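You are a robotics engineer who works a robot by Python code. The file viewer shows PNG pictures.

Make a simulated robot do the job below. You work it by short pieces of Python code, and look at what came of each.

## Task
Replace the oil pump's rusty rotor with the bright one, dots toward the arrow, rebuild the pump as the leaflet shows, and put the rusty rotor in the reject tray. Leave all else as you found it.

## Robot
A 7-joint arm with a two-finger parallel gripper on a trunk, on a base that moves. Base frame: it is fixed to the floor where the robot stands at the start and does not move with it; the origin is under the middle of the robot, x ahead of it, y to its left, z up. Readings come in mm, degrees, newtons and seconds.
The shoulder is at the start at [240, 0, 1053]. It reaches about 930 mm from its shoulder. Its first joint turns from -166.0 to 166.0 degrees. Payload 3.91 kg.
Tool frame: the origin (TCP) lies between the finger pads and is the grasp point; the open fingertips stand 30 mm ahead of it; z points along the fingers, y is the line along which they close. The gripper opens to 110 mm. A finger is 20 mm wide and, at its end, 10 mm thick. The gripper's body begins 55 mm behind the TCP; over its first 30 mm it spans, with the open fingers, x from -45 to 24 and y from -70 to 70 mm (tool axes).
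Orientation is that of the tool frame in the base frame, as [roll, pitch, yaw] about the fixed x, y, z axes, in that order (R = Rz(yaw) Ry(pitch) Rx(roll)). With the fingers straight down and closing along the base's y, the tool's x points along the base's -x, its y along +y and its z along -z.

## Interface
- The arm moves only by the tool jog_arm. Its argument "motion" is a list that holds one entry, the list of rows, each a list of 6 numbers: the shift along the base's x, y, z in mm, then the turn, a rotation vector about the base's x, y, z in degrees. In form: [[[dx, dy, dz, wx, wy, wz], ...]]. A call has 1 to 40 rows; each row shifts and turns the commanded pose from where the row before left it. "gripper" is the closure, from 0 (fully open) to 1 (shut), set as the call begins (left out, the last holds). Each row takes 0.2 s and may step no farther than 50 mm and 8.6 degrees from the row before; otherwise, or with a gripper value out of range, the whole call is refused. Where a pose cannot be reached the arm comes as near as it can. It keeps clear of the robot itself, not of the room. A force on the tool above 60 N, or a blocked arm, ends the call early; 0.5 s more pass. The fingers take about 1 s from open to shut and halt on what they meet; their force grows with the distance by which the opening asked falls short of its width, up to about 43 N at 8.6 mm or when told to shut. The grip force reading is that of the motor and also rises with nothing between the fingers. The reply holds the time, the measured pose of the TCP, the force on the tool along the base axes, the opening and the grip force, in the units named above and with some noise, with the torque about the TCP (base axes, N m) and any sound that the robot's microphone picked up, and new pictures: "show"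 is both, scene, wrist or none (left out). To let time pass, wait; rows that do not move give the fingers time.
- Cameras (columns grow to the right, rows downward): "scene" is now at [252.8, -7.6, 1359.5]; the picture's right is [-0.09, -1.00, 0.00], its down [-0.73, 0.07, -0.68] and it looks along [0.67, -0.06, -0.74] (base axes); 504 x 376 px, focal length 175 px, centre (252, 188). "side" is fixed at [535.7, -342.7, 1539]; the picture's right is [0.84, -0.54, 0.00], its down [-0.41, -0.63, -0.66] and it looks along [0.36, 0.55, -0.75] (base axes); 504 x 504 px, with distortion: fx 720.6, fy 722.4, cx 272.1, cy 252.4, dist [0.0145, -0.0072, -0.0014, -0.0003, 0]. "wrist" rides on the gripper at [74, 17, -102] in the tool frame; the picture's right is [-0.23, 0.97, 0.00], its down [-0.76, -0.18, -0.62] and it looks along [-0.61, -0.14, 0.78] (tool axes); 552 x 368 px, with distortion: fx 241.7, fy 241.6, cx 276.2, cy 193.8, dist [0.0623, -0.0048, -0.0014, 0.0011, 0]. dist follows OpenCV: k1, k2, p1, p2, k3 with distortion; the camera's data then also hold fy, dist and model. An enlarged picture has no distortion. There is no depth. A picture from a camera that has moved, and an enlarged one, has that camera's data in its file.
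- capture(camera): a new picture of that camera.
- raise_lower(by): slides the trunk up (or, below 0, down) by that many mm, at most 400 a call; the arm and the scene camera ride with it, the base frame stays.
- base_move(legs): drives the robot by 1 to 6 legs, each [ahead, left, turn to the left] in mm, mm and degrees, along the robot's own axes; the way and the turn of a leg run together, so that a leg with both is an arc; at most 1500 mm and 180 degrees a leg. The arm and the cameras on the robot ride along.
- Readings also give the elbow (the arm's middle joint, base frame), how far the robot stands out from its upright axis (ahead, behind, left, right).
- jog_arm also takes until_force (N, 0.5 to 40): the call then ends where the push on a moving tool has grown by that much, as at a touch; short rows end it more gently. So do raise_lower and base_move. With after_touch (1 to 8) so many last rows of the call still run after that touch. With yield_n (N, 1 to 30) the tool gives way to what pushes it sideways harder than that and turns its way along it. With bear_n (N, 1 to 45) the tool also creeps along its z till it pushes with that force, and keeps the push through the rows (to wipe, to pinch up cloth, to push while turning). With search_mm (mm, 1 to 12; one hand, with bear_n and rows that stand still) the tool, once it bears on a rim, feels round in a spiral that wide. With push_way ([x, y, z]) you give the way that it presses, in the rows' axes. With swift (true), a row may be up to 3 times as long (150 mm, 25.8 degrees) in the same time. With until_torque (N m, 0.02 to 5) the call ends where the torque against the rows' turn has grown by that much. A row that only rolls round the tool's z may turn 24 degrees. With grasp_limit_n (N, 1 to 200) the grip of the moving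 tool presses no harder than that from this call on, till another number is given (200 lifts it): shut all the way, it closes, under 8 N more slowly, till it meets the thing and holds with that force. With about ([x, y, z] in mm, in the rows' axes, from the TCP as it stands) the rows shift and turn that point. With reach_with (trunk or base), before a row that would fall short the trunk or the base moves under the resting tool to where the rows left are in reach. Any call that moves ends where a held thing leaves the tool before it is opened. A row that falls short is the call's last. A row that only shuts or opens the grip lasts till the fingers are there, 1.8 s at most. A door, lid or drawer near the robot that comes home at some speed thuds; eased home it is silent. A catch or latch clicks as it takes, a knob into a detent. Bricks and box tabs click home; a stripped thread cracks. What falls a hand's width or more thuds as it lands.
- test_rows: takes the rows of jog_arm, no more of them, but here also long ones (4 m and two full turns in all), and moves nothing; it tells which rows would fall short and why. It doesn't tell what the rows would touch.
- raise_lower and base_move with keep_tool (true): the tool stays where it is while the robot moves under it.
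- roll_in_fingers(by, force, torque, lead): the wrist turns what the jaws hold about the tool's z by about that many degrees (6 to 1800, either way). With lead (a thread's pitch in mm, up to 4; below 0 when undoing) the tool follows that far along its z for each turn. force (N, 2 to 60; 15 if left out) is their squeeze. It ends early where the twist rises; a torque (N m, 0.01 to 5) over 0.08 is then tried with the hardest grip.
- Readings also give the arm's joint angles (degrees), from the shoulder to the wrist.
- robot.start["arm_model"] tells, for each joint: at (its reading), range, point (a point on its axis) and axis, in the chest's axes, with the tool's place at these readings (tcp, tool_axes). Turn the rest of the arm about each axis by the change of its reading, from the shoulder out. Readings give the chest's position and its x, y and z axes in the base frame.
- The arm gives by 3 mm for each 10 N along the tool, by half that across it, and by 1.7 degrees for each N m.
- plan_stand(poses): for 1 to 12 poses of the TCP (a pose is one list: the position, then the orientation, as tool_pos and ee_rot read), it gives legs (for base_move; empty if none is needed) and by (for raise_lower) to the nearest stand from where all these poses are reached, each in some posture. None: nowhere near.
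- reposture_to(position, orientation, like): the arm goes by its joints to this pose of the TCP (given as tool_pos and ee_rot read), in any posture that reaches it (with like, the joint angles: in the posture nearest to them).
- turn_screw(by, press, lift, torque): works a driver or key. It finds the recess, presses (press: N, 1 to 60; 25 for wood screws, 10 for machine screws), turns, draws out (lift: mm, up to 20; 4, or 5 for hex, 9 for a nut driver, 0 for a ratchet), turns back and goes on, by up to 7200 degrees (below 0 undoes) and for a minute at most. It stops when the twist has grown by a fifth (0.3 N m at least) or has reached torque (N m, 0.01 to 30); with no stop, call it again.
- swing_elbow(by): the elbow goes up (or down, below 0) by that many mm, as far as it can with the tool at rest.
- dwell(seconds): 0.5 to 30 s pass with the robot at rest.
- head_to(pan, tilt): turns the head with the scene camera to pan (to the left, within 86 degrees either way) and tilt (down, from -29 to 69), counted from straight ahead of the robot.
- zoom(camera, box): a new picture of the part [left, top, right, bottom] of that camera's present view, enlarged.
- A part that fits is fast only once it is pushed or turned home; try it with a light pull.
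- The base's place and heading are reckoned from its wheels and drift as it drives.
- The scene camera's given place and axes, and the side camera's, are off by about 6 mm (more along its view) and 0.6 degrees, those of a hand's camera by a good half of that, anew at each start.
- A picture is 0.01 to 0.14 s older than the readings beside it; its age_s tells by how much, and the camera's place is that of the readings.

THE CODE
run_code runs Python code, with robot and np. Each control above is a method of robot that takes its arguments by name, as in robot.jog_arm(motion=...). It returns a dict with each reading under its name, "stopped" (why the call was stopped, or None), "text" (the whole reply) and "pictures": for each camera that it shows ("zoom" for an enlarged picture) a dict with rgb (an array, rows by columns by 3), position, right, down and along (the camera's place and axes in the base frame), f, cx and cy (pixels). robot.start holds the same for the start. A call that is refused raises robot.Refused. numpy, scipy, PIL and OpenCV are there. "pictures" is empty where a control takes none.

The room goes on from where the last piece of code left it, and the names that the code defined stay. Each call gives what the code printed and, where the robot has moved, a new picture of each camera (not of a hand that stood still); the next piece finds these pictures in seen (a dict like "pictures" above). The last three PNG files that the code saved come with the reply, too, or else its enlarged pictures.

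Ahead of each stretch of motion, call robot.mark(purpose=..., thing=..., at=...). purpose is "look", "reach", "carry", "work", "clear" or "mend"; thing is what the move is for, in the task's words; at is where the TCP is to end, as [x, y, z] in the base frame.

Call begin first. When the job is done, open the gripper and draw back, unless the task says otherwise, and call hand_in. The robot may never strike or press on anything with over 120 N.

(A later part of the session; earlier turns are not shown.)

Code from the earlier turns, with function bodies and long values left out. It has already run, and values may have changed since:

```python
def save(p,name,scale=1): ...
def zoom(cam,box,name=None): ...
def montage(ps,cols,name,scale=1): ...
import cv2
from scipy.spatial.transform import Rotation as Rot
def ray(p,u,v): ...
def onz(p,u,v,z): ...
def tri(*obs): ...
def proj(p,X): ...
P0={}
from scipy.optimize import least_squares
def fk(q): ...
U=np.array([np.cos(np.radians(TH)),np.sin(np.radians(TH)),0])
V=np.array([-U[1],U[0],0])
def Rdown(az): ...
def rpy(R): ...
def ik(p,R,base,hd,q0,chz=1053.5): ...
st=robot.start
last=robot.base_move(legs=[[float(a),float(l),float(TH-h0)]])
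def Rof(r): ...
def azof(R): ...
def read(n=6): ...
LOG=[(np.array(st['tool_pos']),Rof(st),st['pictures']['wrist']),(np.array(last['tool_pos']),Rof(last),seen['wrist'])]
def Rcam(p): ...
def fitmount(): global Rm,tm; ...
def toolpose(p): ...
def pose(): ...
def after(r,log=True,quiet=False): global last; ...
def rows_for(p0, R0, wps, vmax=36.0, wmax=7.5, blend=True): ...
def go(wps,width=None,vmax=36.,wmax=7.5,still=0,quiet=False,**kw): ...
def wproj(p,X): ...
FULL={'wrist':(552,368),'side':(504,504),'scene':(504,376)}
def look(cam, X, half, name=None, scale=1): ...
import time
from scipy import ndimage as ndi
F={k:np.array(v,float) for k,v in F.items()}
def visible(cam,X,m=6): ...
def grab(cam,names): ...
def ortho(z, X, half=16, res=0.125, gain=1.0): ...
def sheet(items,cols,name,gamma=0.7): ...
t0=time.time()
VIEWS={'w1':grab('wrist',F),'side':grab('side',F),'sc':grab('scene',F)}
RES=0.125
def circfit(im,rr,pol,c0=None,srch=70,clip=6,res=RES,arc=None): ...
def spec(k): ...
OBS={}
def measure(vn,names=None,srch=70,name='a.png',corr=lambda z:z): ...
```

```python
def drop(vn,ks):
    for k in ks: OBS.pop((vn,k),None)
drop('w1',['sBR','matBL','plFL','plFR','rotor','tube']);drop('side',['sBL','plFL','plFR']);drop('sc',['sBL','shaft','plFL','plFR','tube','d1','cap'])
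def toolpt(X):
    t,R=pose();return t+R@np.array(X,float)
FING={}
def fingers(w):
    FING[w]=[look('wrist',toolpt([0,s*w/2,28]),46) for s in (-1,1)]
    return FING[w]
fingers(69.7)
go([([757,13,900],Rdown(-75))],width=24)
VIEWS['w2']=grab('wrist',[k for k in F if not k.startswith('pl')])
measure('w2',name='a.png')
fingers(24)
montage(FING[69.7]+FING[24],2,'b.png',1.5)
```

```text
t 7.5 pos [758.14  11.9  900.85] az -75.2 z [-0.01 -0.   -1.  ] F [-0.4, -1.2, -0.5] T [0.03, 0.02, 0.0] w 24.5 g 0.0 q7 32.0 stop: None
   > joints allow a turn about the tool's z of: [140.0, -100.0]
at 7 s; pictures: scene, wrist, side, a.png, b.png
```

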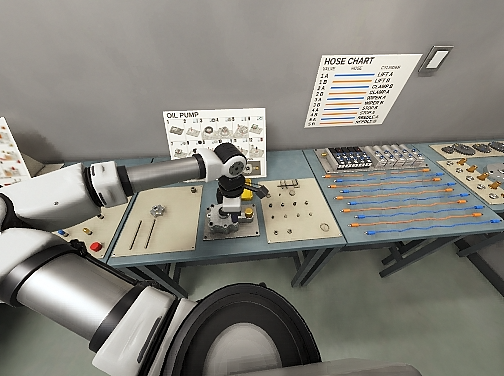

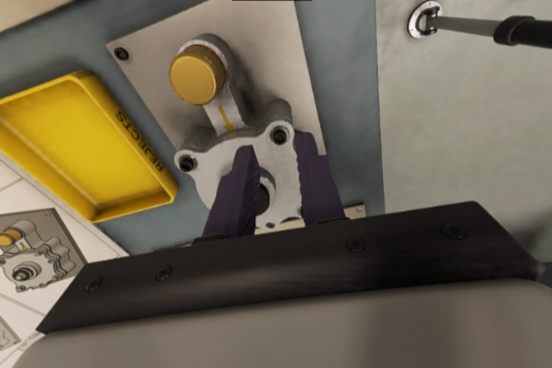

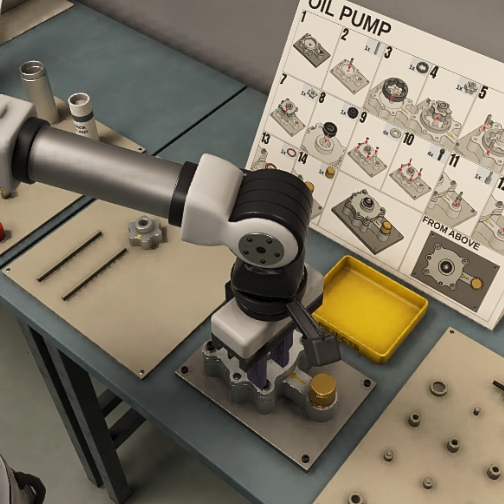

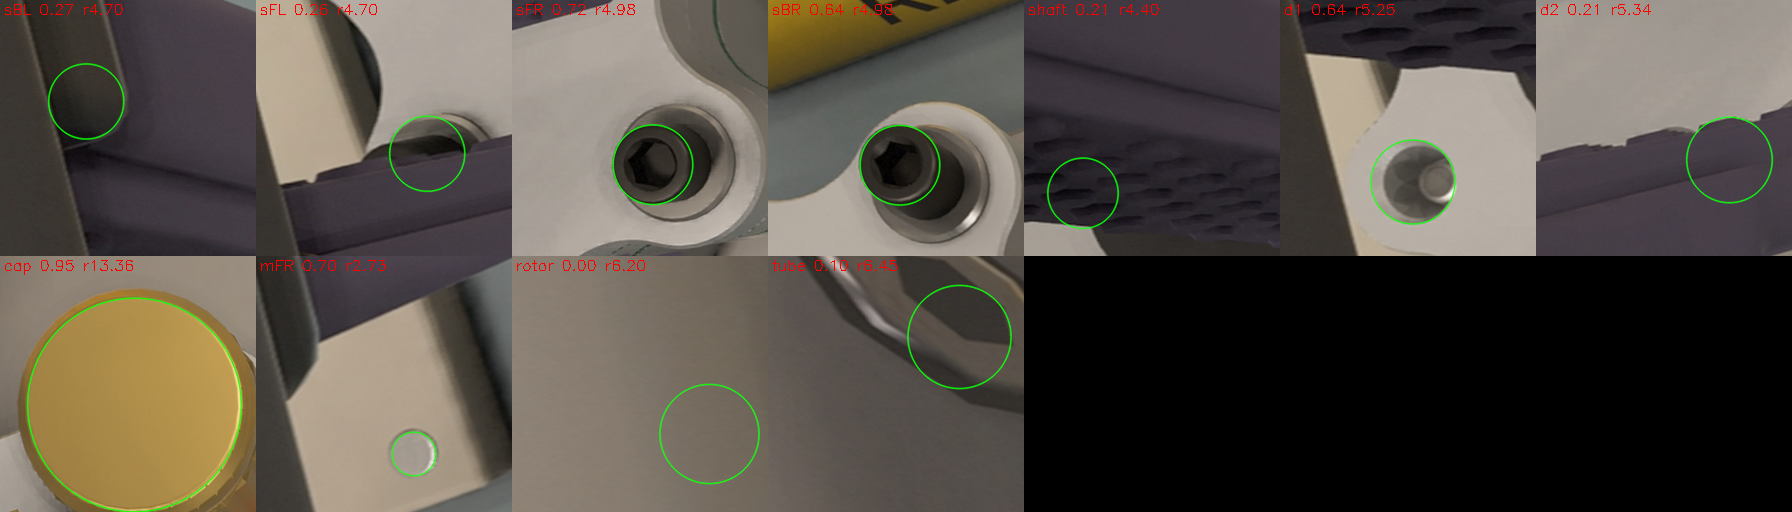

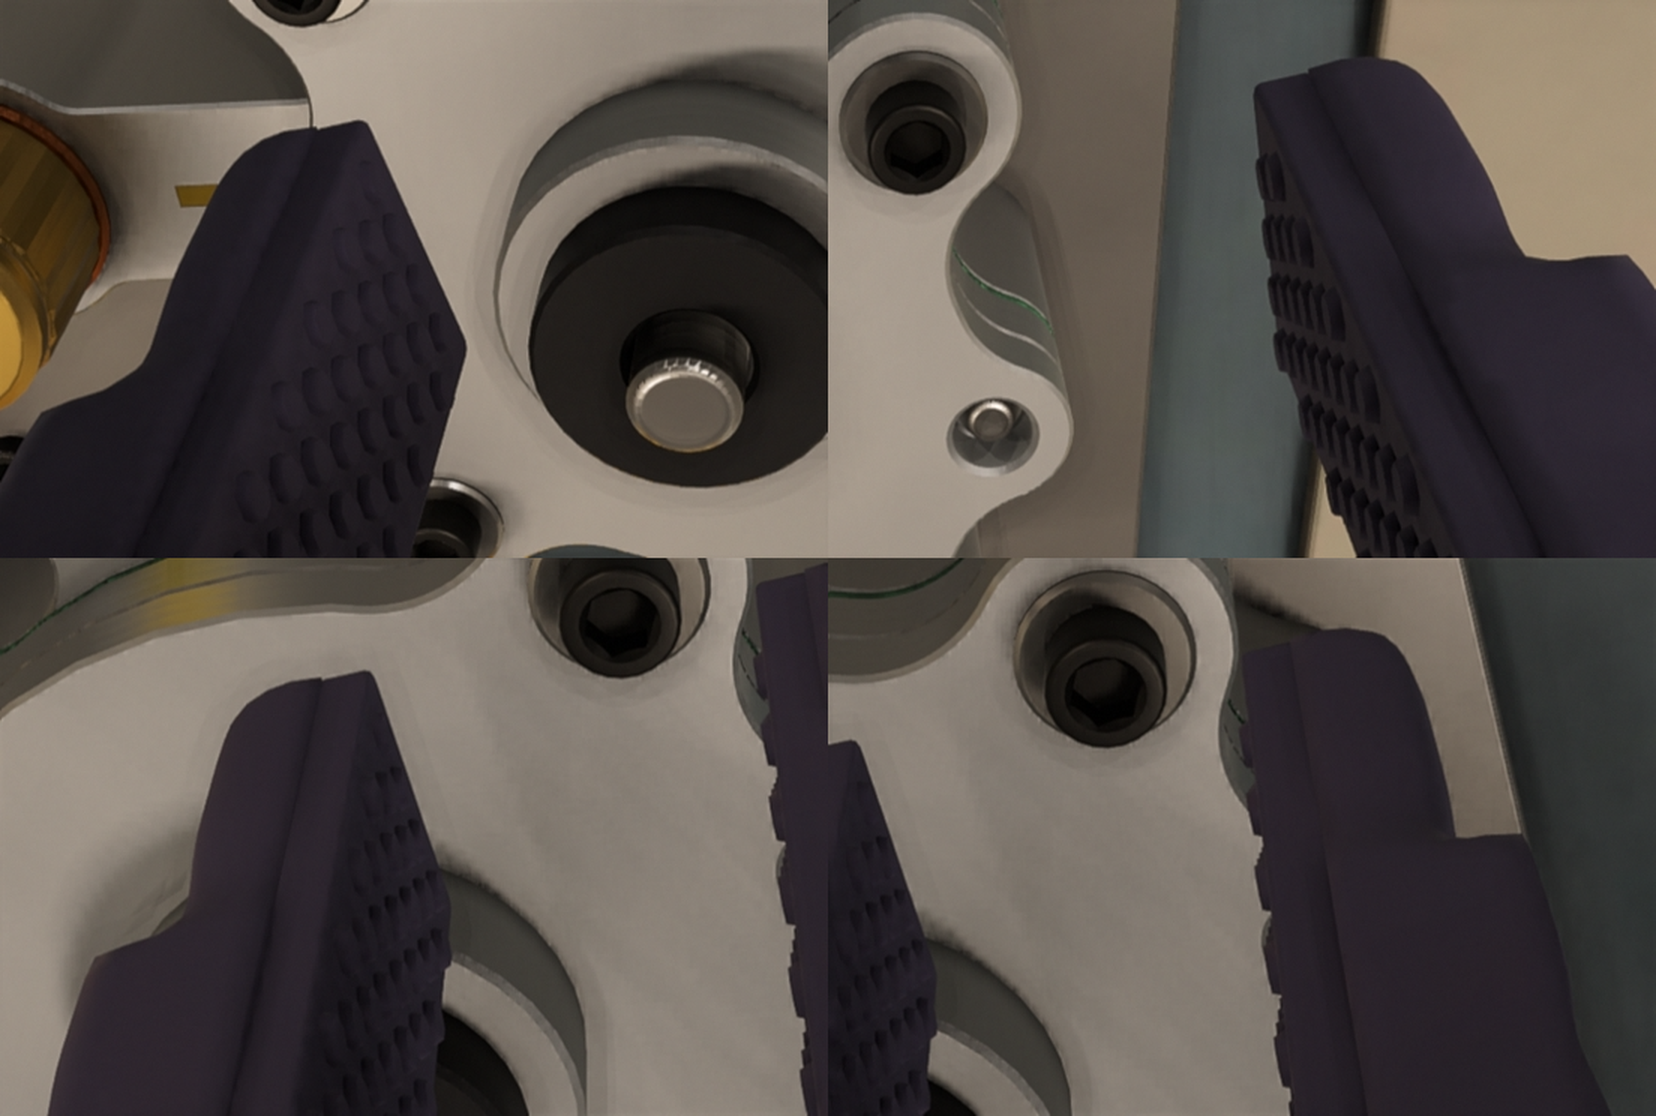

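```python
drop('w2',['sBL','sFL','shaft','d2','rotor','tube'])
print('pole',onz(seen['wrist'],425,20,0))
fitmount();print(tm)
for t,R,p in LOG:
    tt,RR=toolpose(p);print(t-tt,Rot.from_matrix(R@RR.T).as_rotvec(degrees=True))
FO=[(FING[69.7][0],(362/1.5,122/1.5),1,-1,69.7),(FING[69.7][0],(466/1.5,349/1.5),-1,-1,69.7),(FING[69.7][1],(427/1.5,87/1.5),1,1,69.7),
(FING[24][0],(368/1.5,114/1.5),1,-1,24.3),(FING[24][0],(450/1.5,354/1.5),-1,-1,24.3),(FING[24][1],(415/1.5,95/1.5),1,1,24.3)]
CAL={'wrist':np.zeros(7),'side':np.zeros(7),'scene':np.zeros(7)}
def corr(z,c=None,dv=None):
    c=CAL[z['cam']] if c is None else c
    R=Rcam(z);R2=R@Rot.from_rotvec(c[3:6],degrees=True).as_matrix();pos=z['position']+R@c[:3]
    if dv is not None:
        R2=Rot.from_rotvec(dv[3:],degrees=True).as_matrix()@R2;pos=pos+dv[:3]
    o=dict(z);o.update(position=pos,right=R2[:,0],down=R2[:,1],along=R2[:,2],f=z['f']*(1+c[6]/100));return o
def BA(sv=0.15,verbose=True):
    global FP
    names=sorted({k for _,k in OBS});wv=sorted({v for v,k in OBS if OBS[(v,k)]['z']['cam']=='wrist'})
    def unpack(x):
        c={'wrist':x[0:7],'side':x[7:14],'scene':x[14:21]};fp=x[21:24]
        dv={v:x[24+6*i:30+6*i] for i,v in enumerate(wv)};o=24+6*len(wv)
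        return c,fp,dv,{k:x[o+3*i:o+3*i+3] for i,k in enumerate(names)}
    def res(x,det=False):
        c,fp,dv,X=unpack(x);r=[];D={}
        for (v,k),o in OBS.items():
            cam=o['z']['cam'];z=corr(o['z'],c[cam],dv.get(v))
            e=(proj(z,X[k])-o['uv'])*np.linalg.norm(X[k]-z['position'])/z['f']
            D[(v,k)]=e;r+=list(e/(0.25 if cam=='scene' else 0.15))
        for i,(z,uv,sx,sy,w) in enumerate(FO):
            t,R=toolpose(z);zz=corr(z,c['wrist']);Xf=t+R@np.array([sx*fp[0],sy*(w/2+fp[1]),fp[2]])
            e=(proj(zz,Xf)-uv)*150/zz['f'];D[('f',i)]=e;r+=list(e/0.25)
        r+=list(c['wrist']/[3,3,4,.4,.4,.4,.3])+list(c['side']/[10,10,12,.8,.8,.8,.3])+list(c['scene']/[10,10,12,.8,.8,.8,.3])
        r+=[(fp[0]-10)/1,(fp[1]-0.5)/0.7,(fp[2]-30)/0.7]
        for v in wv: r+=list(dv[v]/[sv,sv,sv,sv/5,sv/5,sv/5])
        for k in names: r+=list((X[k]-F[k])/30)
        for g in (['sBL','sFL','sFR','sBR'],['t1','t2','t3','t4'],['w1','w2','w3','w4'],['p1','p2'],['d1','d2'],['matBL','matFL','mFR']):
            g=[k for k in g if k in X];m=np.mean([X[k][2] for k in g]);r+=[(X[k][2]-m)/0.1 for k in g]
        return D if det else np.array(r)
    x0=np.r_[CAL['wrist'],CAL['side'],CAL['scene'],10,0.5,30,np.zeros(6*len(wv)),np.concatenate([F[k] for k in names])]
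    s=least_squares(res,x0,loss='soft_l1',f_scale=2)
    c,fp,dv,X=unpack(s.x);FP=fp
    cov=np.linalg.inv(s.jac.T@s.jac);sd=unpack(np.sqrt(np.diag(cov)))
    for k in c: CAL[k]=c[k].copy();print(k,c[k],sd[0][k])
    print('fing',fp,'cost',s.cost,len(s.fun))
    for v in wv: print(v,dv[v])
    for k in names:
        F[k]=X[k].copy()
        if verbose: print(k,X[k],sd[3][k],'uv %.2f %.2f'%(X[k]@U,X[k]@V))
    print({k:e.round(2).tolist() for k,e in res(s.x,True).items() if np.linalg.norm(e)>0.35})
BA()
```

```text
pole [264.33  -4.5    0.  ]
[  74.63   17.02 -100.84]
[-1.89 -0.11  1.27] [-0.08  0.08  0.02]
[-0.14 -0.94 -0.41] [-0.03  0.13 -0.06]
[-0.4   1.68  0.31] [ 0.04 -0.01 -0.01]
[0.06 2.57 0.  ] [0.17 0.08 0.05]
wrist [ 1.88  2.29 -0.1  -0.26 -0.94  0.54 -0.15] [0.33 0.52 1.22 0.09 0.13 0.16 0.27]
side [-0.34 -6.18 -1.93 -0.27 -0.25 -0.48  0.01] [2.53 2.42 4.11 0.16 0.18 0.15 0.27]
scene [-1.08 -5.69 -4.76 -0.32  0.78  0.13 -0.06] [1.85 1.59 3.12 0.13 0.17 0.16 0.29]
fing [ 9.79  1.28 30.17] cost 20.18710018091092 259
w1 [-0.16 -0.14 -0.07 -0.02  0.03 -0.01]
w2 [ 0.16  0.14  0.06  0.02 -0.01 -0.01]
cap [808.71 -20.42 844.92] [0.42 0.43 0.91] uv 758.98 -279.95
d1 [762.68 113.9  836.15] [0.35 0.36 0.88] uv 758.70 -137.96
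d2 [735.7   43.91 836.14] [0.27 0.27 0.88] uv 710.60 -195.52
mFR [655.08 138.61 784.69] [0.67 0.49 0.97] uv 664.81 -79.89
matBL [1014.17  -19.31  784.69] [1.28 0.93 0.97] uv 953.84 -345.11
matFL [ 741.7  -113.02  784.68] [0.56 0.83 0.97] uv 665.71 -346.01
p1 [ 777.41 -130.49  793.14] [0.63 0.84 0.96] uv 693.88 -374.06
p2 [ 793.8  -178.24  793.15] [0.82 1.05 0.97] uv 694.01 -424.54
ring [944.11 -73.28 790.89] [1.08 0.81 1.11] uv 870.13 -373.62
rotor [756.78 337.57 812.96] [1.25 1.89 2.01] uv 825.20 75.67
sBL [801.6  117.63 842.83] [0.47 0.43 0.87] uv 796.75 -146.97
sBR [827.95  41.47 842.83] [0.4  0.37 0.87] uv 797.14 -227.56
sFL [729.41  92.86 842.82] [0.34 0.3  0.87] uv 720.42 -147.16
sFR [755.58  16.7  842.85] [0.23 0.31 0.86] uv 720.64 -227.69
shaft [779.61  64.1  867.23] [0.33 0.3  0.93] uv 758.67 -190.56
t1 [891.69 -91.21 797.09] [0.88 0.76 1.05] uv 814.73 -373.71
t2 [ 908.14 -138.9   797.1 ] [1.05 0.94 1.06] uv 814.93 -424.15
t3 [ 924.62 -186.63  797.13] [1.24 1.13 1.07] uv 815.15 -474.64
t4 [ 941.12 -234.2   797.11] [1.47 1.35 1.06] uv 815.44 -525.00
tube [894.18 253.89 800.45] [10.58 17.56 22.  ] uv 928.29 -47.82
w1 [ 839.21 -109.36  792.79] [0.73 0.77 1.01] uv 759.19 -373.97
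w2 [ 855.67 -157.05  792.8 ] [0.91 0.96 1.01] uv 759.40 -424.42
w3 [ 872.31 -204.82  792.82] [1.11 1.17 1.02] uv 759.76 -475.01
w4 [ 889.04 -252.44  792.8 ] [1.34 1.39 1.02] uv 760.26 -525.48
{('sc', 'mFR'): [0.22, 0.41]}
at 7 s; pictures: none, as the robot has not moved
```

```python
def fitmount():
    global Rm,tm
    Rm=Rot.from_matrix([R.T@Rcam(p) for _,R,p in LOG]).mean().as_matrix()
    tm=np.mean([Rm@Rcam(p).T@(p['position']-t) for t,R,p in LOG]+[[74,17,-102]]*12,0)
fitmount();print(tm,Rm.T.round(4))
BA(verbose=False)
print(F['sFR'],pose())
zoom('wrist',[380,0,552,115],'a.png')
zoom('scene',[150,120,330,254],'b.png')
print(last['text'])
```

```text
[  74.2    17.01 -101.64] [[-0.23  0.97 -0.  ]
 [-0.76 -0.18 -0.62]
 [-0.61 -0.14  0.78]]
wrist [ 1.76  1.48  0.44 -0.27 -0.91  0.51 -0.15] [0.33 0.51 1.2  0.09 0.13 0.16 0.27]
side [ 0.01 -5.44 -2.29 -0.26 -0.27 -0.51  0.  ] [2.52 2.42 4.08 0.16 0.18 0.15 0.27]
scene [-0.65 -4.96 -4.79 -0.31  0.76  0.1  -0.06] [1.84 1.59 3.1  0.13 0.17 0.16 0.29]
fing [ 9.77  1.22 30.05] cost 17.652103494139862 259
w1 [-0.13 -0.13 -0.05 -0.02  0.02 -0.01]
w2 [ 0.13  0.13  0.05  0.02 -0.01 -0.01]
{('sc', 'mFR'): [0.22, 0.42]}
[755.59  16.54 841.64] (array([757.63,  12.41, 900.2 ]), array([[ 0.26, -0.97, -0.01],
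       [-0.97, -0.26,  0.  ],
       [-0.  ,  0.01, -1.  ]]))
time_s: 7.5
tool_pos: [757.6, 15.4, 901.0]
ee_rot: [179.6, 0.3, -75.1]
contact_force: [-0.4, -1.2, -0.5]
torque: [0.03, 0.02, 0.0]
gripper_width: 24.5
grip_force: 0.0
joint angles: [-70.7, 108.2, 88.3, 134.3, 75.4, 79.0, 32.0]
elbow: [479.3, 230.8, 1169.2]
joints allow a turn about the tool's z of: [140.0, -100.0]
trunk travel left (down, up): [-568.0, 114.0]
robot x, y, heading: [215.5, -187.6, 19.3]
stands out: [637.0, 340.0, 383.0, 340.0]
chest position: [347.1, -142.8, 1054.6]
chest axes: [[0.944, 0.33, 0.0], [-0.33, 0.944, 0.0], [0.0, 0.0, 1.0]]
head pan, tilt: [-5.3, 47.5]
at 7 s; pictures: a.png, b.png
```

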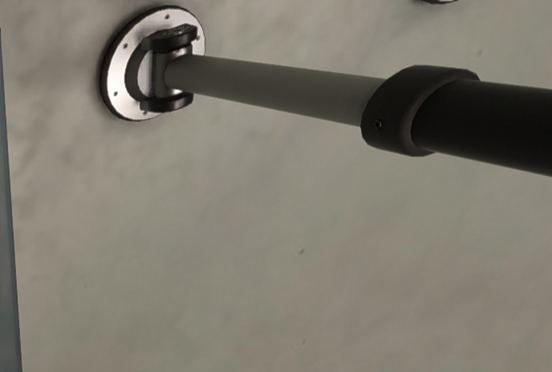

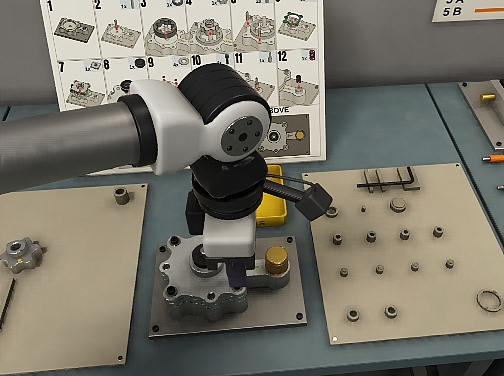

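```python
ZC=(F['d1'][2]+F['d2'][2])/2;print('cover top',ZC)
def xy(k,z): return np.array([F[k][0],F[k][1],z])
tgt=xy('sFR',ZC+33)
go([(tgt,Rdown(-75))],vmax=15)
print(tgt,pose()[0]-tgt)
def tip(name='a.png',half=50,scale=2,dz=28):
    return look('wrist',toolpt([0,0,dz]),half,name,scale)
z=tip()
```

```text
cover top 834.9302257772249
t 8.7 pos [756.6   16.96 868.15] az -74.9 z [ 0.  0. -1.] F [0.2, 0.2, -0.2] T [0.01, -0.03, -0.02] w 24.5 g 0.1 q7 30.6 stop: None
   > joints allow a turn about the tool's z of: [140.0, -180.0]
[755.59  16.54 867.93] [1.01 0.42 0.22]
at 9 s; pictures: scene, wrist, side, a.png
```

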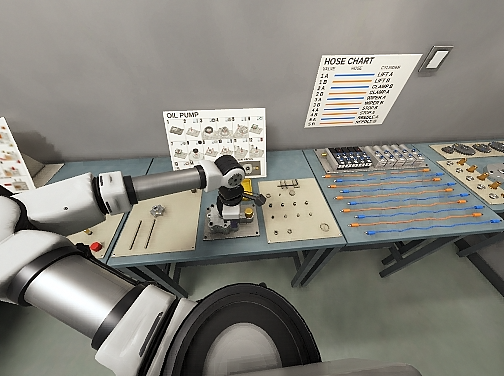

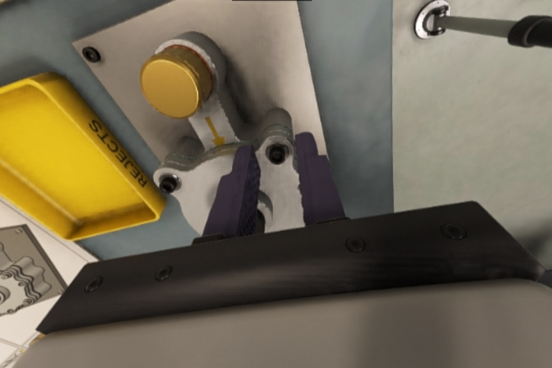

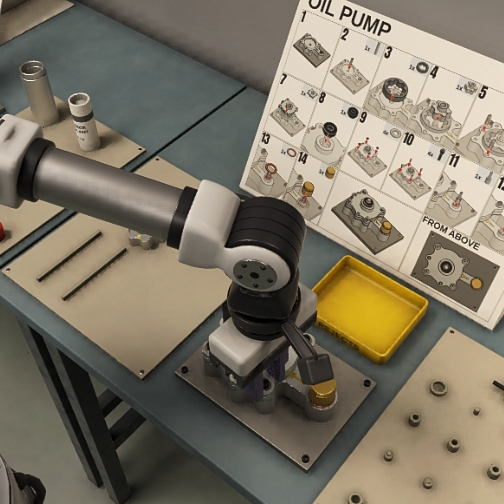

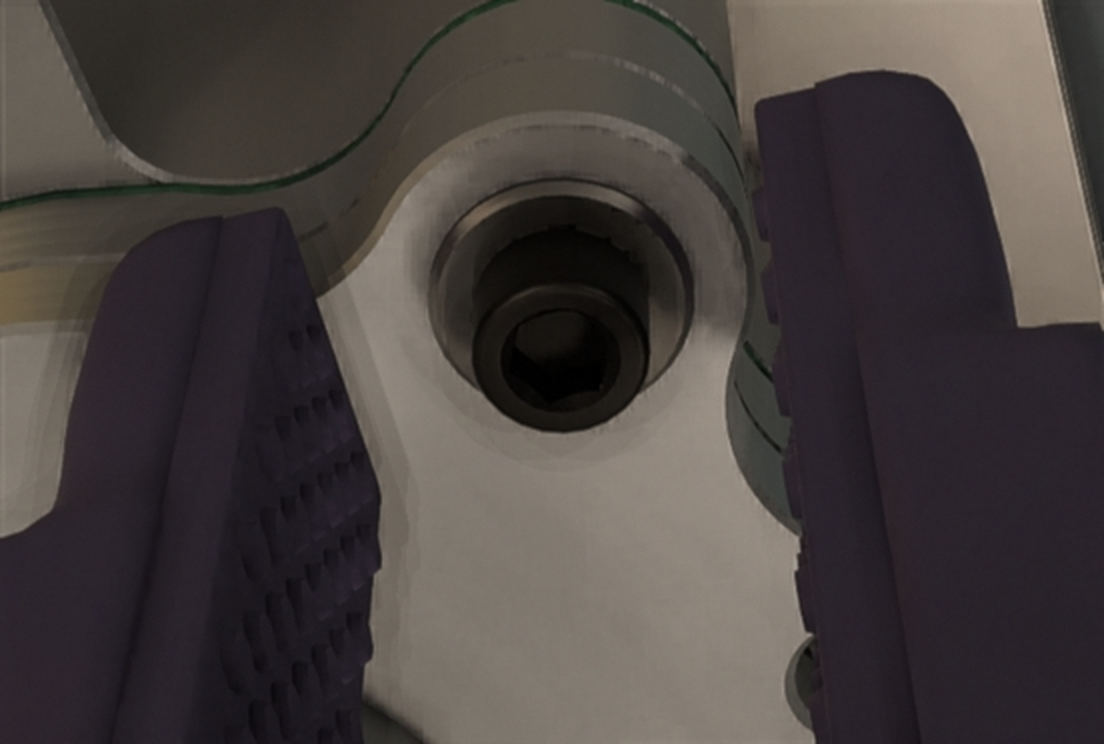

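```python
VIEWS['w3']=grab('wrist',['sFR','sBR','cap'])
measure('w3',name='a.png',corr=corr,srch=20)
for k in VIEWS['w3']: print(k,OBS[('w3',k)]['Xp']-F[k])
BA(verbose=False);print(F['sFR'],F['d2'])
for t,R,p in LOG:
    tt,RR=toolpose(p);print(tt,Rot.from_matrix(RR@Rdown(azof(RR)).T).as_rotvec(degrees=True),azof(RR))
```

```text
sFR [0.94 1.22 0.  ]
sBR [1.5  1.41 0.  ]
cap [1.09 0.66 0.  ]
wrist [ 1.68  1.09  2.12 -0.33 -0.86  0.42 -0.15] [0.33 0.5  1.09 0.09 0.13 0.15 0.26]
side [-0.21 -4.43  3.48 -0.22 -0.28 -0.61  0.01] [2.48 2.37 3.75 0.16 0.18 0.14 0.27]
scene [-1.09 -4.04 -0.41 -0.25  0.7   0.02 -0.05] [1.79 1.55 2.87 0.13 0.17 0.15 0.29]
fing [ 9.67  0.92 29.95] cost 28.922936011798058 271
w1 [-0.05 -0.11 -0.01 -0.01  0.01 -0.02]
w2 [ 0.5   0.36  0.21  0.05 -0.03 -0.01]
w3 [-0.28 -0.15 -0.2  -0.03  0.03  0.01]
{('sc', 'mFR'): [0.24, 0.39]}
[756.    17.19 841.74] [736.12  44.2  835.05]
[436.35 233.93 990.34] [-0.02  0.02  0.  ] 179.97783077942745
[549.42 176.01 991.11] [-0.01 -0.04 -0.  ] -160.73606893481292
[715.51  70.41 944.1 ] [ 0.06 -0.17 -0.  ] -149.8927504834583
[757.63  12.41 900.2 ] [0.02 0.39 0.  ] -75.1476722241968
[756.6   16.96 868.15] [ 0.22 -0.13 -0.  ] -74.89195033369316
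at 9 s; pictures: a.png
```

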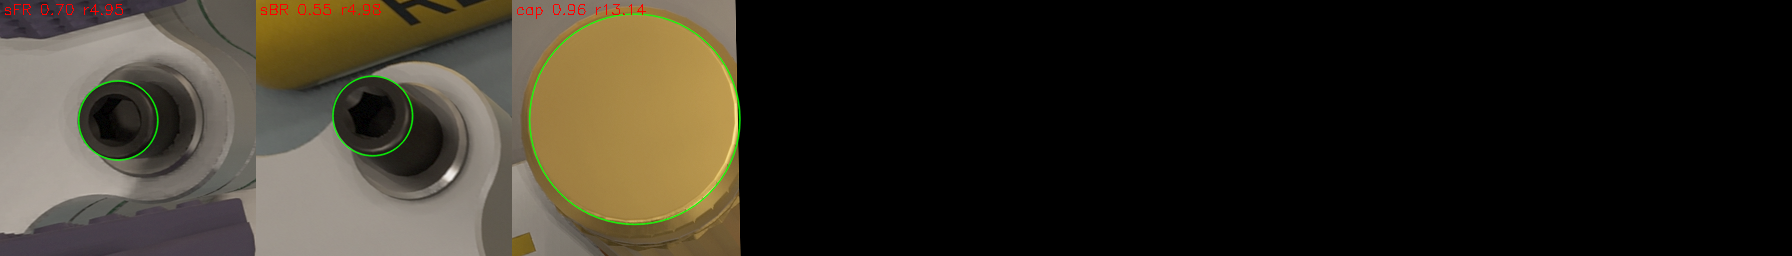

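```python
def meas1(k,X=None,rr=None,pol=None,clip=None,srch=20,cam='wrist',show=None,arc=None,half=16):
    X=F[k] if X is None else np.array(X,float)
    z=look(cam,X,FULL[cam][0]/12);zz=corr(z);im=ortho(zz,X,half);n=im.shape[0]
    if rr is None: rr,pol,clip=spec(k)
    s,cx,cy,r=circfit(im,rr,pol,srch=srch,clip=clip,arc=arc)
    Xp=X+np.array([-(cy-(n-1)/2)*RES,-(cx-(n-1)/2)*RES,0])
    if show is not None:
        im=im.copy();cv2.circle(im,(int(cx*16),int(cy*16)),int(r*16),(0,255,0),1,cv2.LINE_AA,4);show.append(('%s %.2f r%.2f'%(k,s,r*RES),im))
    t,R=toolpose(z) if cam=='wrist' else pose()
    return Xp,R.T@(Xp-t),s,z
for i in range(3):
    Xp,Xt,s,z=meas1('sFR');t,R=toolpose(z)
    print(t,Rot.from_matrix(R@Rdown(-75).T).as_rotvec(degrees=True),Xp,Xt,z['age_s'],last['elbow'],last['chest position'],last['robot x, y, heading'],last['joint angles'])
    if i<2: after(robot.dwell(seconds=0.5),quiet=True)
```

```text
[756.6   16.96 868.15] [ 0.22 -0.13  0.11] [756.5   17.73 841.74] [-0.69 -0.02 26.41] 0.023 [478.4, 236.2, 1156.0] [347.1, -142.8, 1054.6] [215.5, -187.7, 19.3] [-70.4, 106.3, 93.4, 135.4, 80.9, 76.3, 30.6]
[756.78  16.94 868.34] [ 0.21 -0.17  0.11] [756.56  17.73 841.74] [-0.74  0.1  26.59] 0.034 [478.4, 236.2, 1156.0] [347.1, -142.8, 1054.6] [215.5, -187.6, 19.3] [-70.4, 106.3, 93.3, 135.4, 80.9, 76.3, 30.6]
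[756.68  16.95 868.34] [ 0.22 -0.17  0.11] [756.47  17.69 841.74] [-0.7   0.11 26.6 ] 0.046 [478.4, 236.2, 1156.0] [347.1, -142.8, 1054.6] [215.5, -187.6, 19.3] [-70.4, 106.3, 93.3, 135.4, 80.9, 76.3, 30.6]
at 10 s; pictures: scene, wrist, side, 171_zoom.png, 175_zoom.png, 179_zoom.png
```

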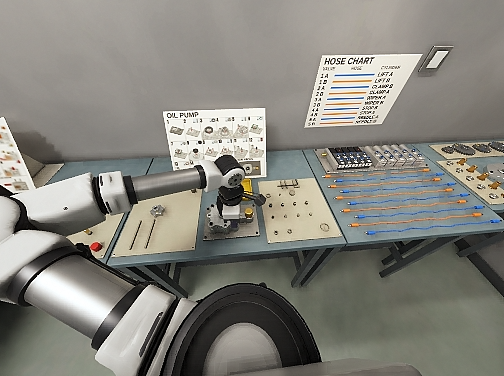

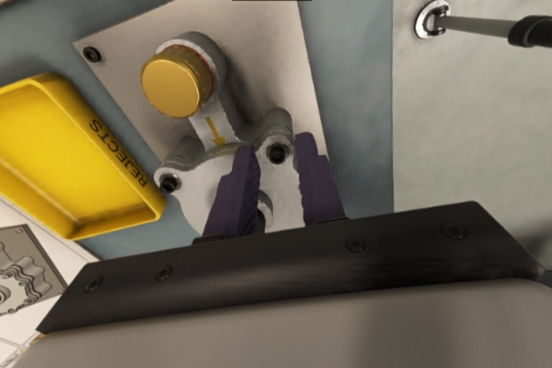

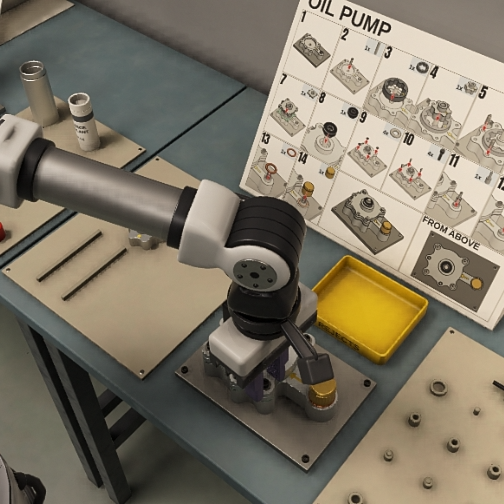

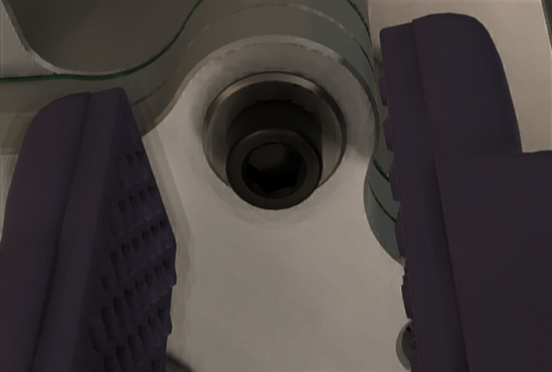

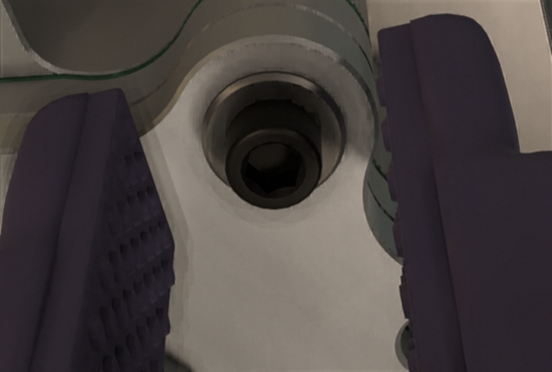

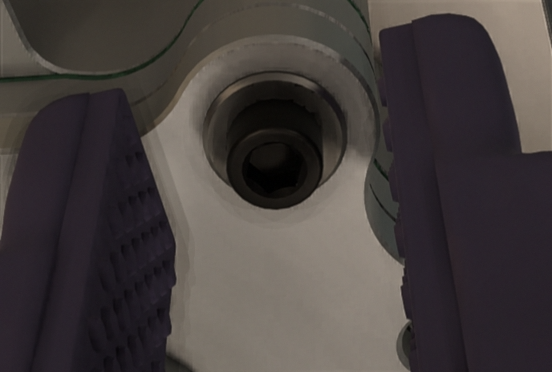

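```python
def jog(rows,width=None,quiet=False,**kw):
    if width is not None: kw['gripper']=float(np.clip(1-width/110.,0,1))
    rows=[list(map(float,r))+[0.]*(6-len(r)) for r in rows]
    return after(robot.jog_arm(motion=[rows],**kw),quiet=quiet)
robot.mark(purpose='work',thing='cover screw',at=pose()[0].tolist())
t,R=pose()
jog([R@np.array([-0.7,0.1,0.3]),[0,0,0],[0,0,0],[0,0,0]],width=0)
z0=tip(None,46)
jog([[0,0,0,0,0,3]]*8,until_torque=0.8)
z1=tip(None,46)
def bright(z,g=0.55): return {'rgb':255*(z['rgb']/255.)**g}
montage([bright(z0),bright(z1)],2,'a.png',1.5)
```

```text
t 11.3 pos [756.25  18.99 868.35] az -74.9 z [ 0. -0. -1.] F [-0.4, -0.3, 0.1] T [0.0, 0.02, -0.02] w 8.8 g 42.6 q7 31.2 stop: None
   > mean force: [-1.24, 0.14, 0.3]
   > joints allow a turn about the tool's z of: [140.0, -180.0]
t 13.2 pos [754.71  19.21 868.44] az -51.4 z [ 0.01 -0.   -1.  ] F [0.3, -0.2, 3.2] T [-0.03, 0.01, -0.08] w 8.8 g 42.4 q7 7.9 stop: None
   > joints allow a turn about the tool's z of: [160.0, -160.0]
at 13 s; pictures: scene, wrist, side, a.png
```

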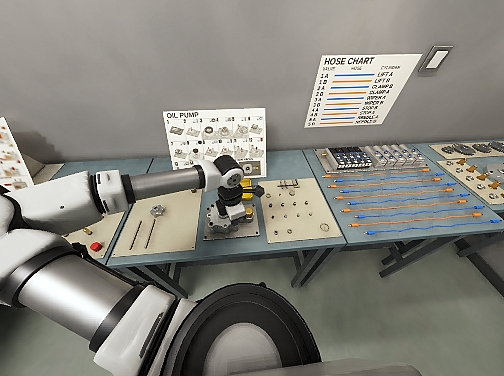

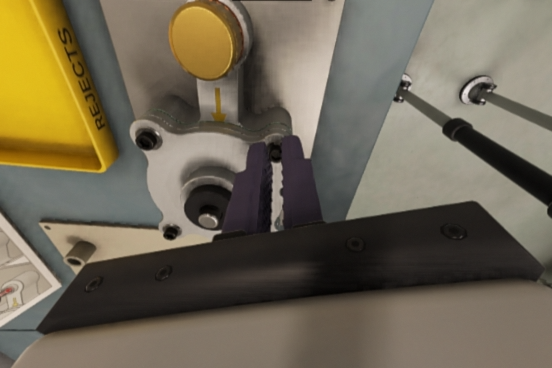

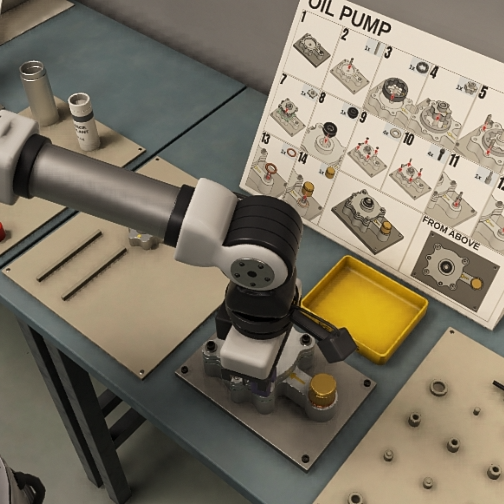

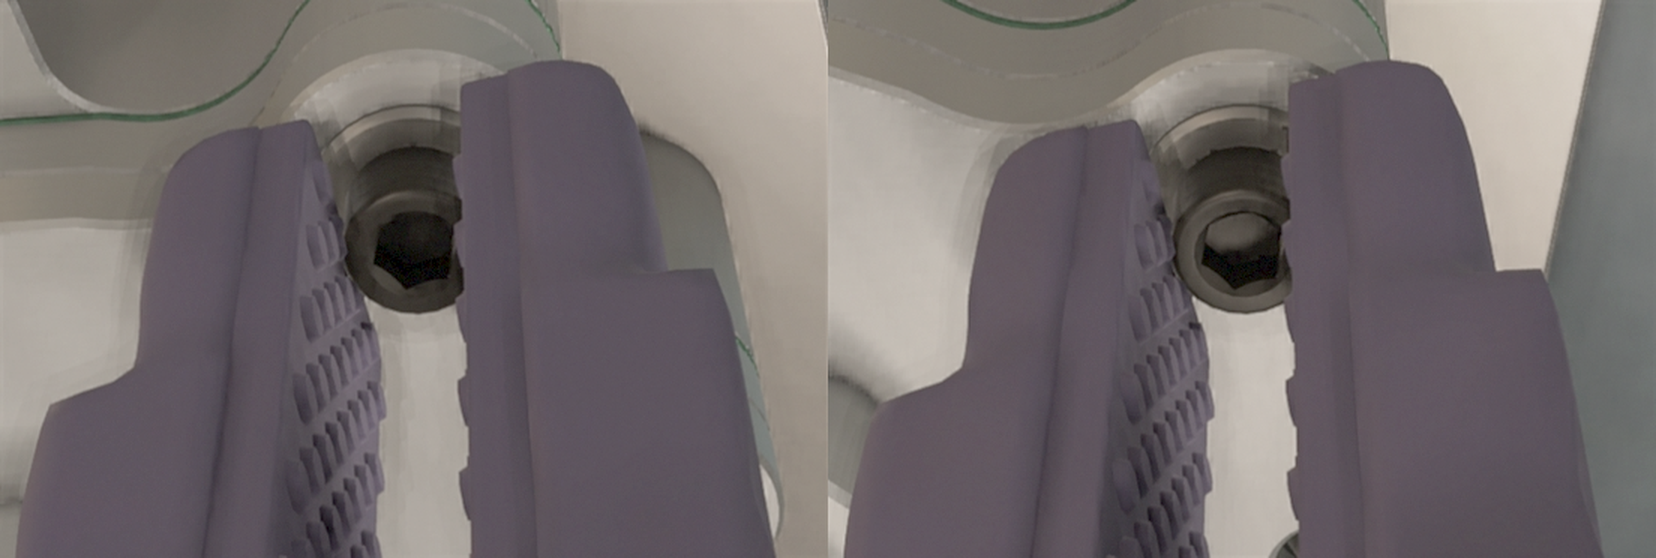

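```python
r=after(robot.roll_in_fingers(by=-720,force=20,lead=-1))
z1=tip(None,46);save(bright(z1),'a.png',2)
```

```text
t 67.5 pos [754.28  16.41 870.11] az -50.5 z [ 0.    0.01 -1.  ] F [0.1, 0.0, -0.8] T [-0.03, -0.03, 0.04] w 16.3 g 0.2 q7 5.2 stop: None
   > mean force: [0.04, -0.23, -0.03]
   > fingers rolled: -720.0
   > strokes: 6
at 68 s; pictures: scene, wrist, side, a.png
```

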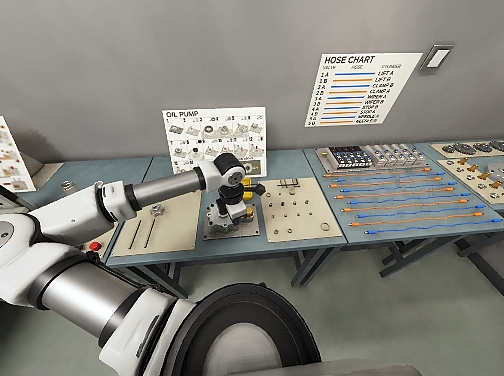

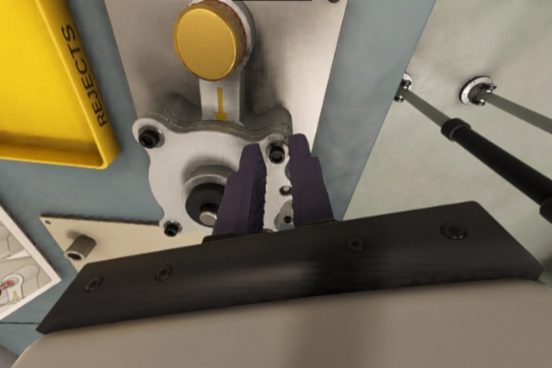

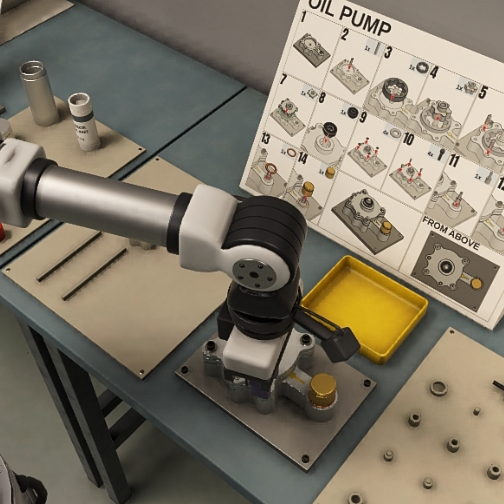

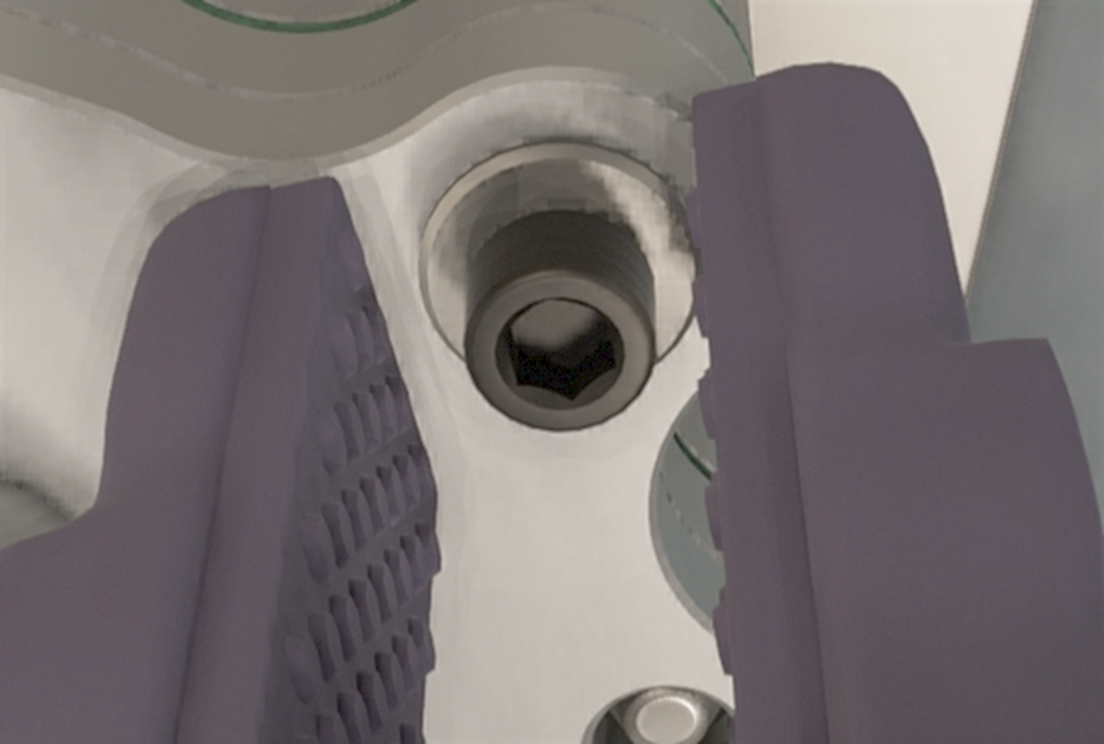

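```python
sh=[]
for k in ['sFR','sBR','cap','d2','sBL','shaft']:
    Xp,Xt,s,z=meas1(k,show=sh,srch=24);print(k,Xp-F[k],s,(Xp-corr(z)['position']))
Xp,Xt,s,z=meas1('washer',xy('sFR',ZC+1.0),(7.2,7.8),0,3,show=sh);print(Xp-F['sFR'])
sheet(sh,7,'a.png')
print(last['joint angles'],last['elbow'])
```

```text
sFR [-2.31  0.91  0.  ] 0.6789490836109047 [ -31.74   69.59 -128.48]
sBR [-2.19 -0.25  0.  ] 0.6608529788926466 [  40.32   93.27 -128.47]
cap [-2.06 -0.22  0.  ] 0.7657864946878336 [  21.38   31.63 -126.44]
d2 [-1.81 -0.16  0.  ] 0.734274418012025 [ -51.12   95.53 -135.18]
sBL [-1.78 -0.44  0.  ] 0.6724793534667423 [  14.3   168.73 -128.48]
shaft [-1.41 -1.06  0.  ] 0.8161426116195023 [  -7.12  114.81 -104.22]
[-1.81  0.78 -5.81]
[-70.7, 98.9, 89.0, 135.5, 83.6, 84.6, 5.2] [477.1, 245.9, 1109.0]
at 68 s; pictures: a.png
```

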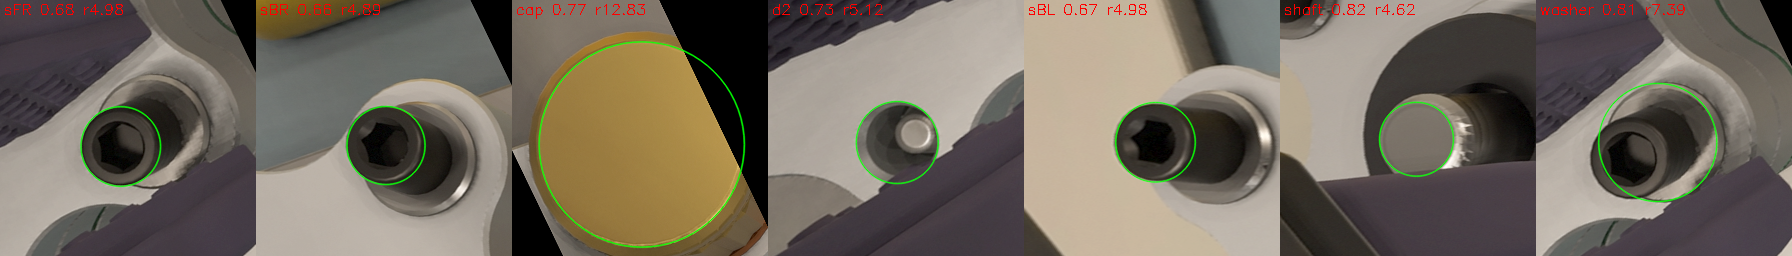

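```python
r=after(robot.roll_in_fingers(by=-1800,force=20,lead=-1))
z1=tip(None,46);save(bright(z1),'a.png',2)
print(last['joint angles'],last['elbow'])
```

```text
t 126.0 pos [756.14  15.61 877.71] az 109.6 z [ 0.    0.02 -1.  ] F [-0.5, -0.1, 0.6] T [0.04, -0.05, 0.0] w 8.2 g 27.5 q7 -155.1 stop: it has come off its thread and is still held
   > fingers rolled: -880.0
   > strokes: 6
   > stopped: it has come off its thread and is still held
[-70.7, 99.1, 87.1, 135.4, 82.3, 86.0, -155.1] [475.3, 245.4, 1109.1]
at 126 s; pictures: scene, wrist, side, a.png
```

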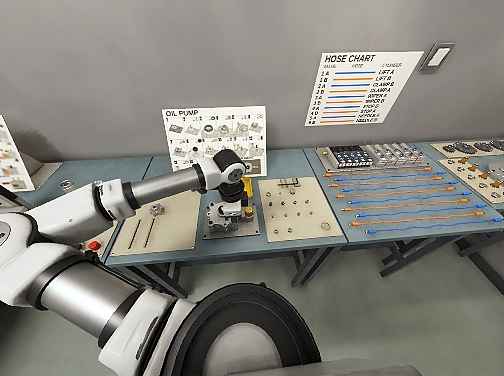

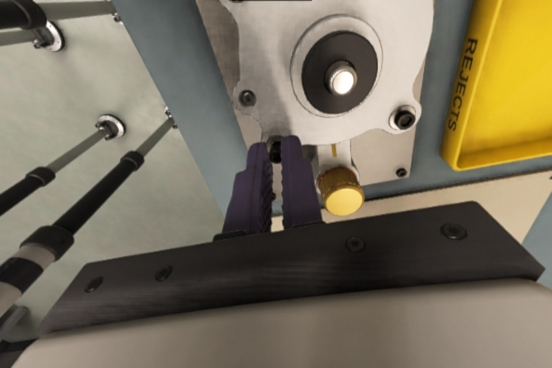

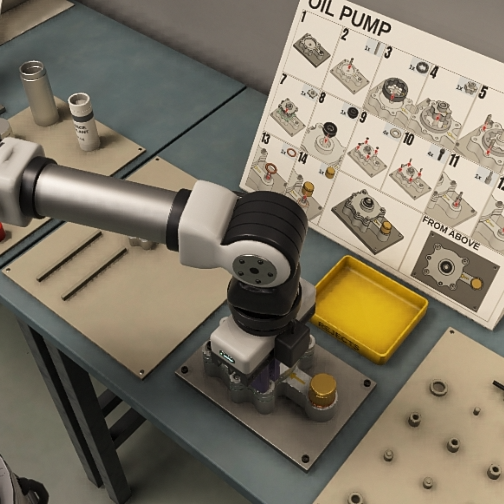

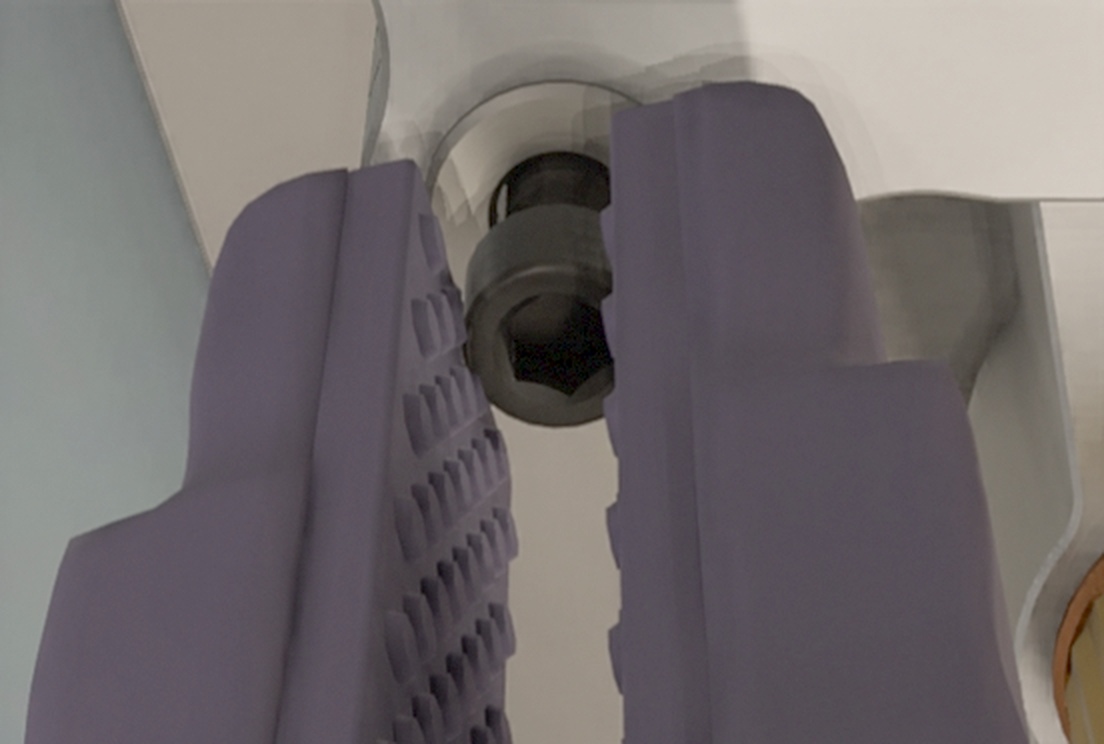

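```python
t,R=pose()
robot.mark(purpose='carry',thing='cover screw',at=xy('t1',838).tolist())
a=t+[0,0,30]
jog([[0,0,3],[0,0,7],[0,0,10],[0,0,10]],until_force=8)
sh=[]
zc=look('scene',toolpt([0,0,40]),30,'a.png',2)
z1=tip(None,46,dz=35);save(bright(z1),'b.png',2)
zs_=look('side',toolpt([0,0,40]),42,'c.png',1.5)
```

```text
t 127.7 pos [756.06  16.05 906.63] az 109.5 z [ 0.    0.01 -1.  ] F [-0.3, -0.3, 0.1] T [0.02, 0.0, 0.0] w 8.2 g 27.5 q7 -154.4 stop: None
   > joints allow a turn about the tool's z of: [330.0, -20.0]
at 128 s; pictures: scene, wrist, side, a.png, b.png, c.png
```

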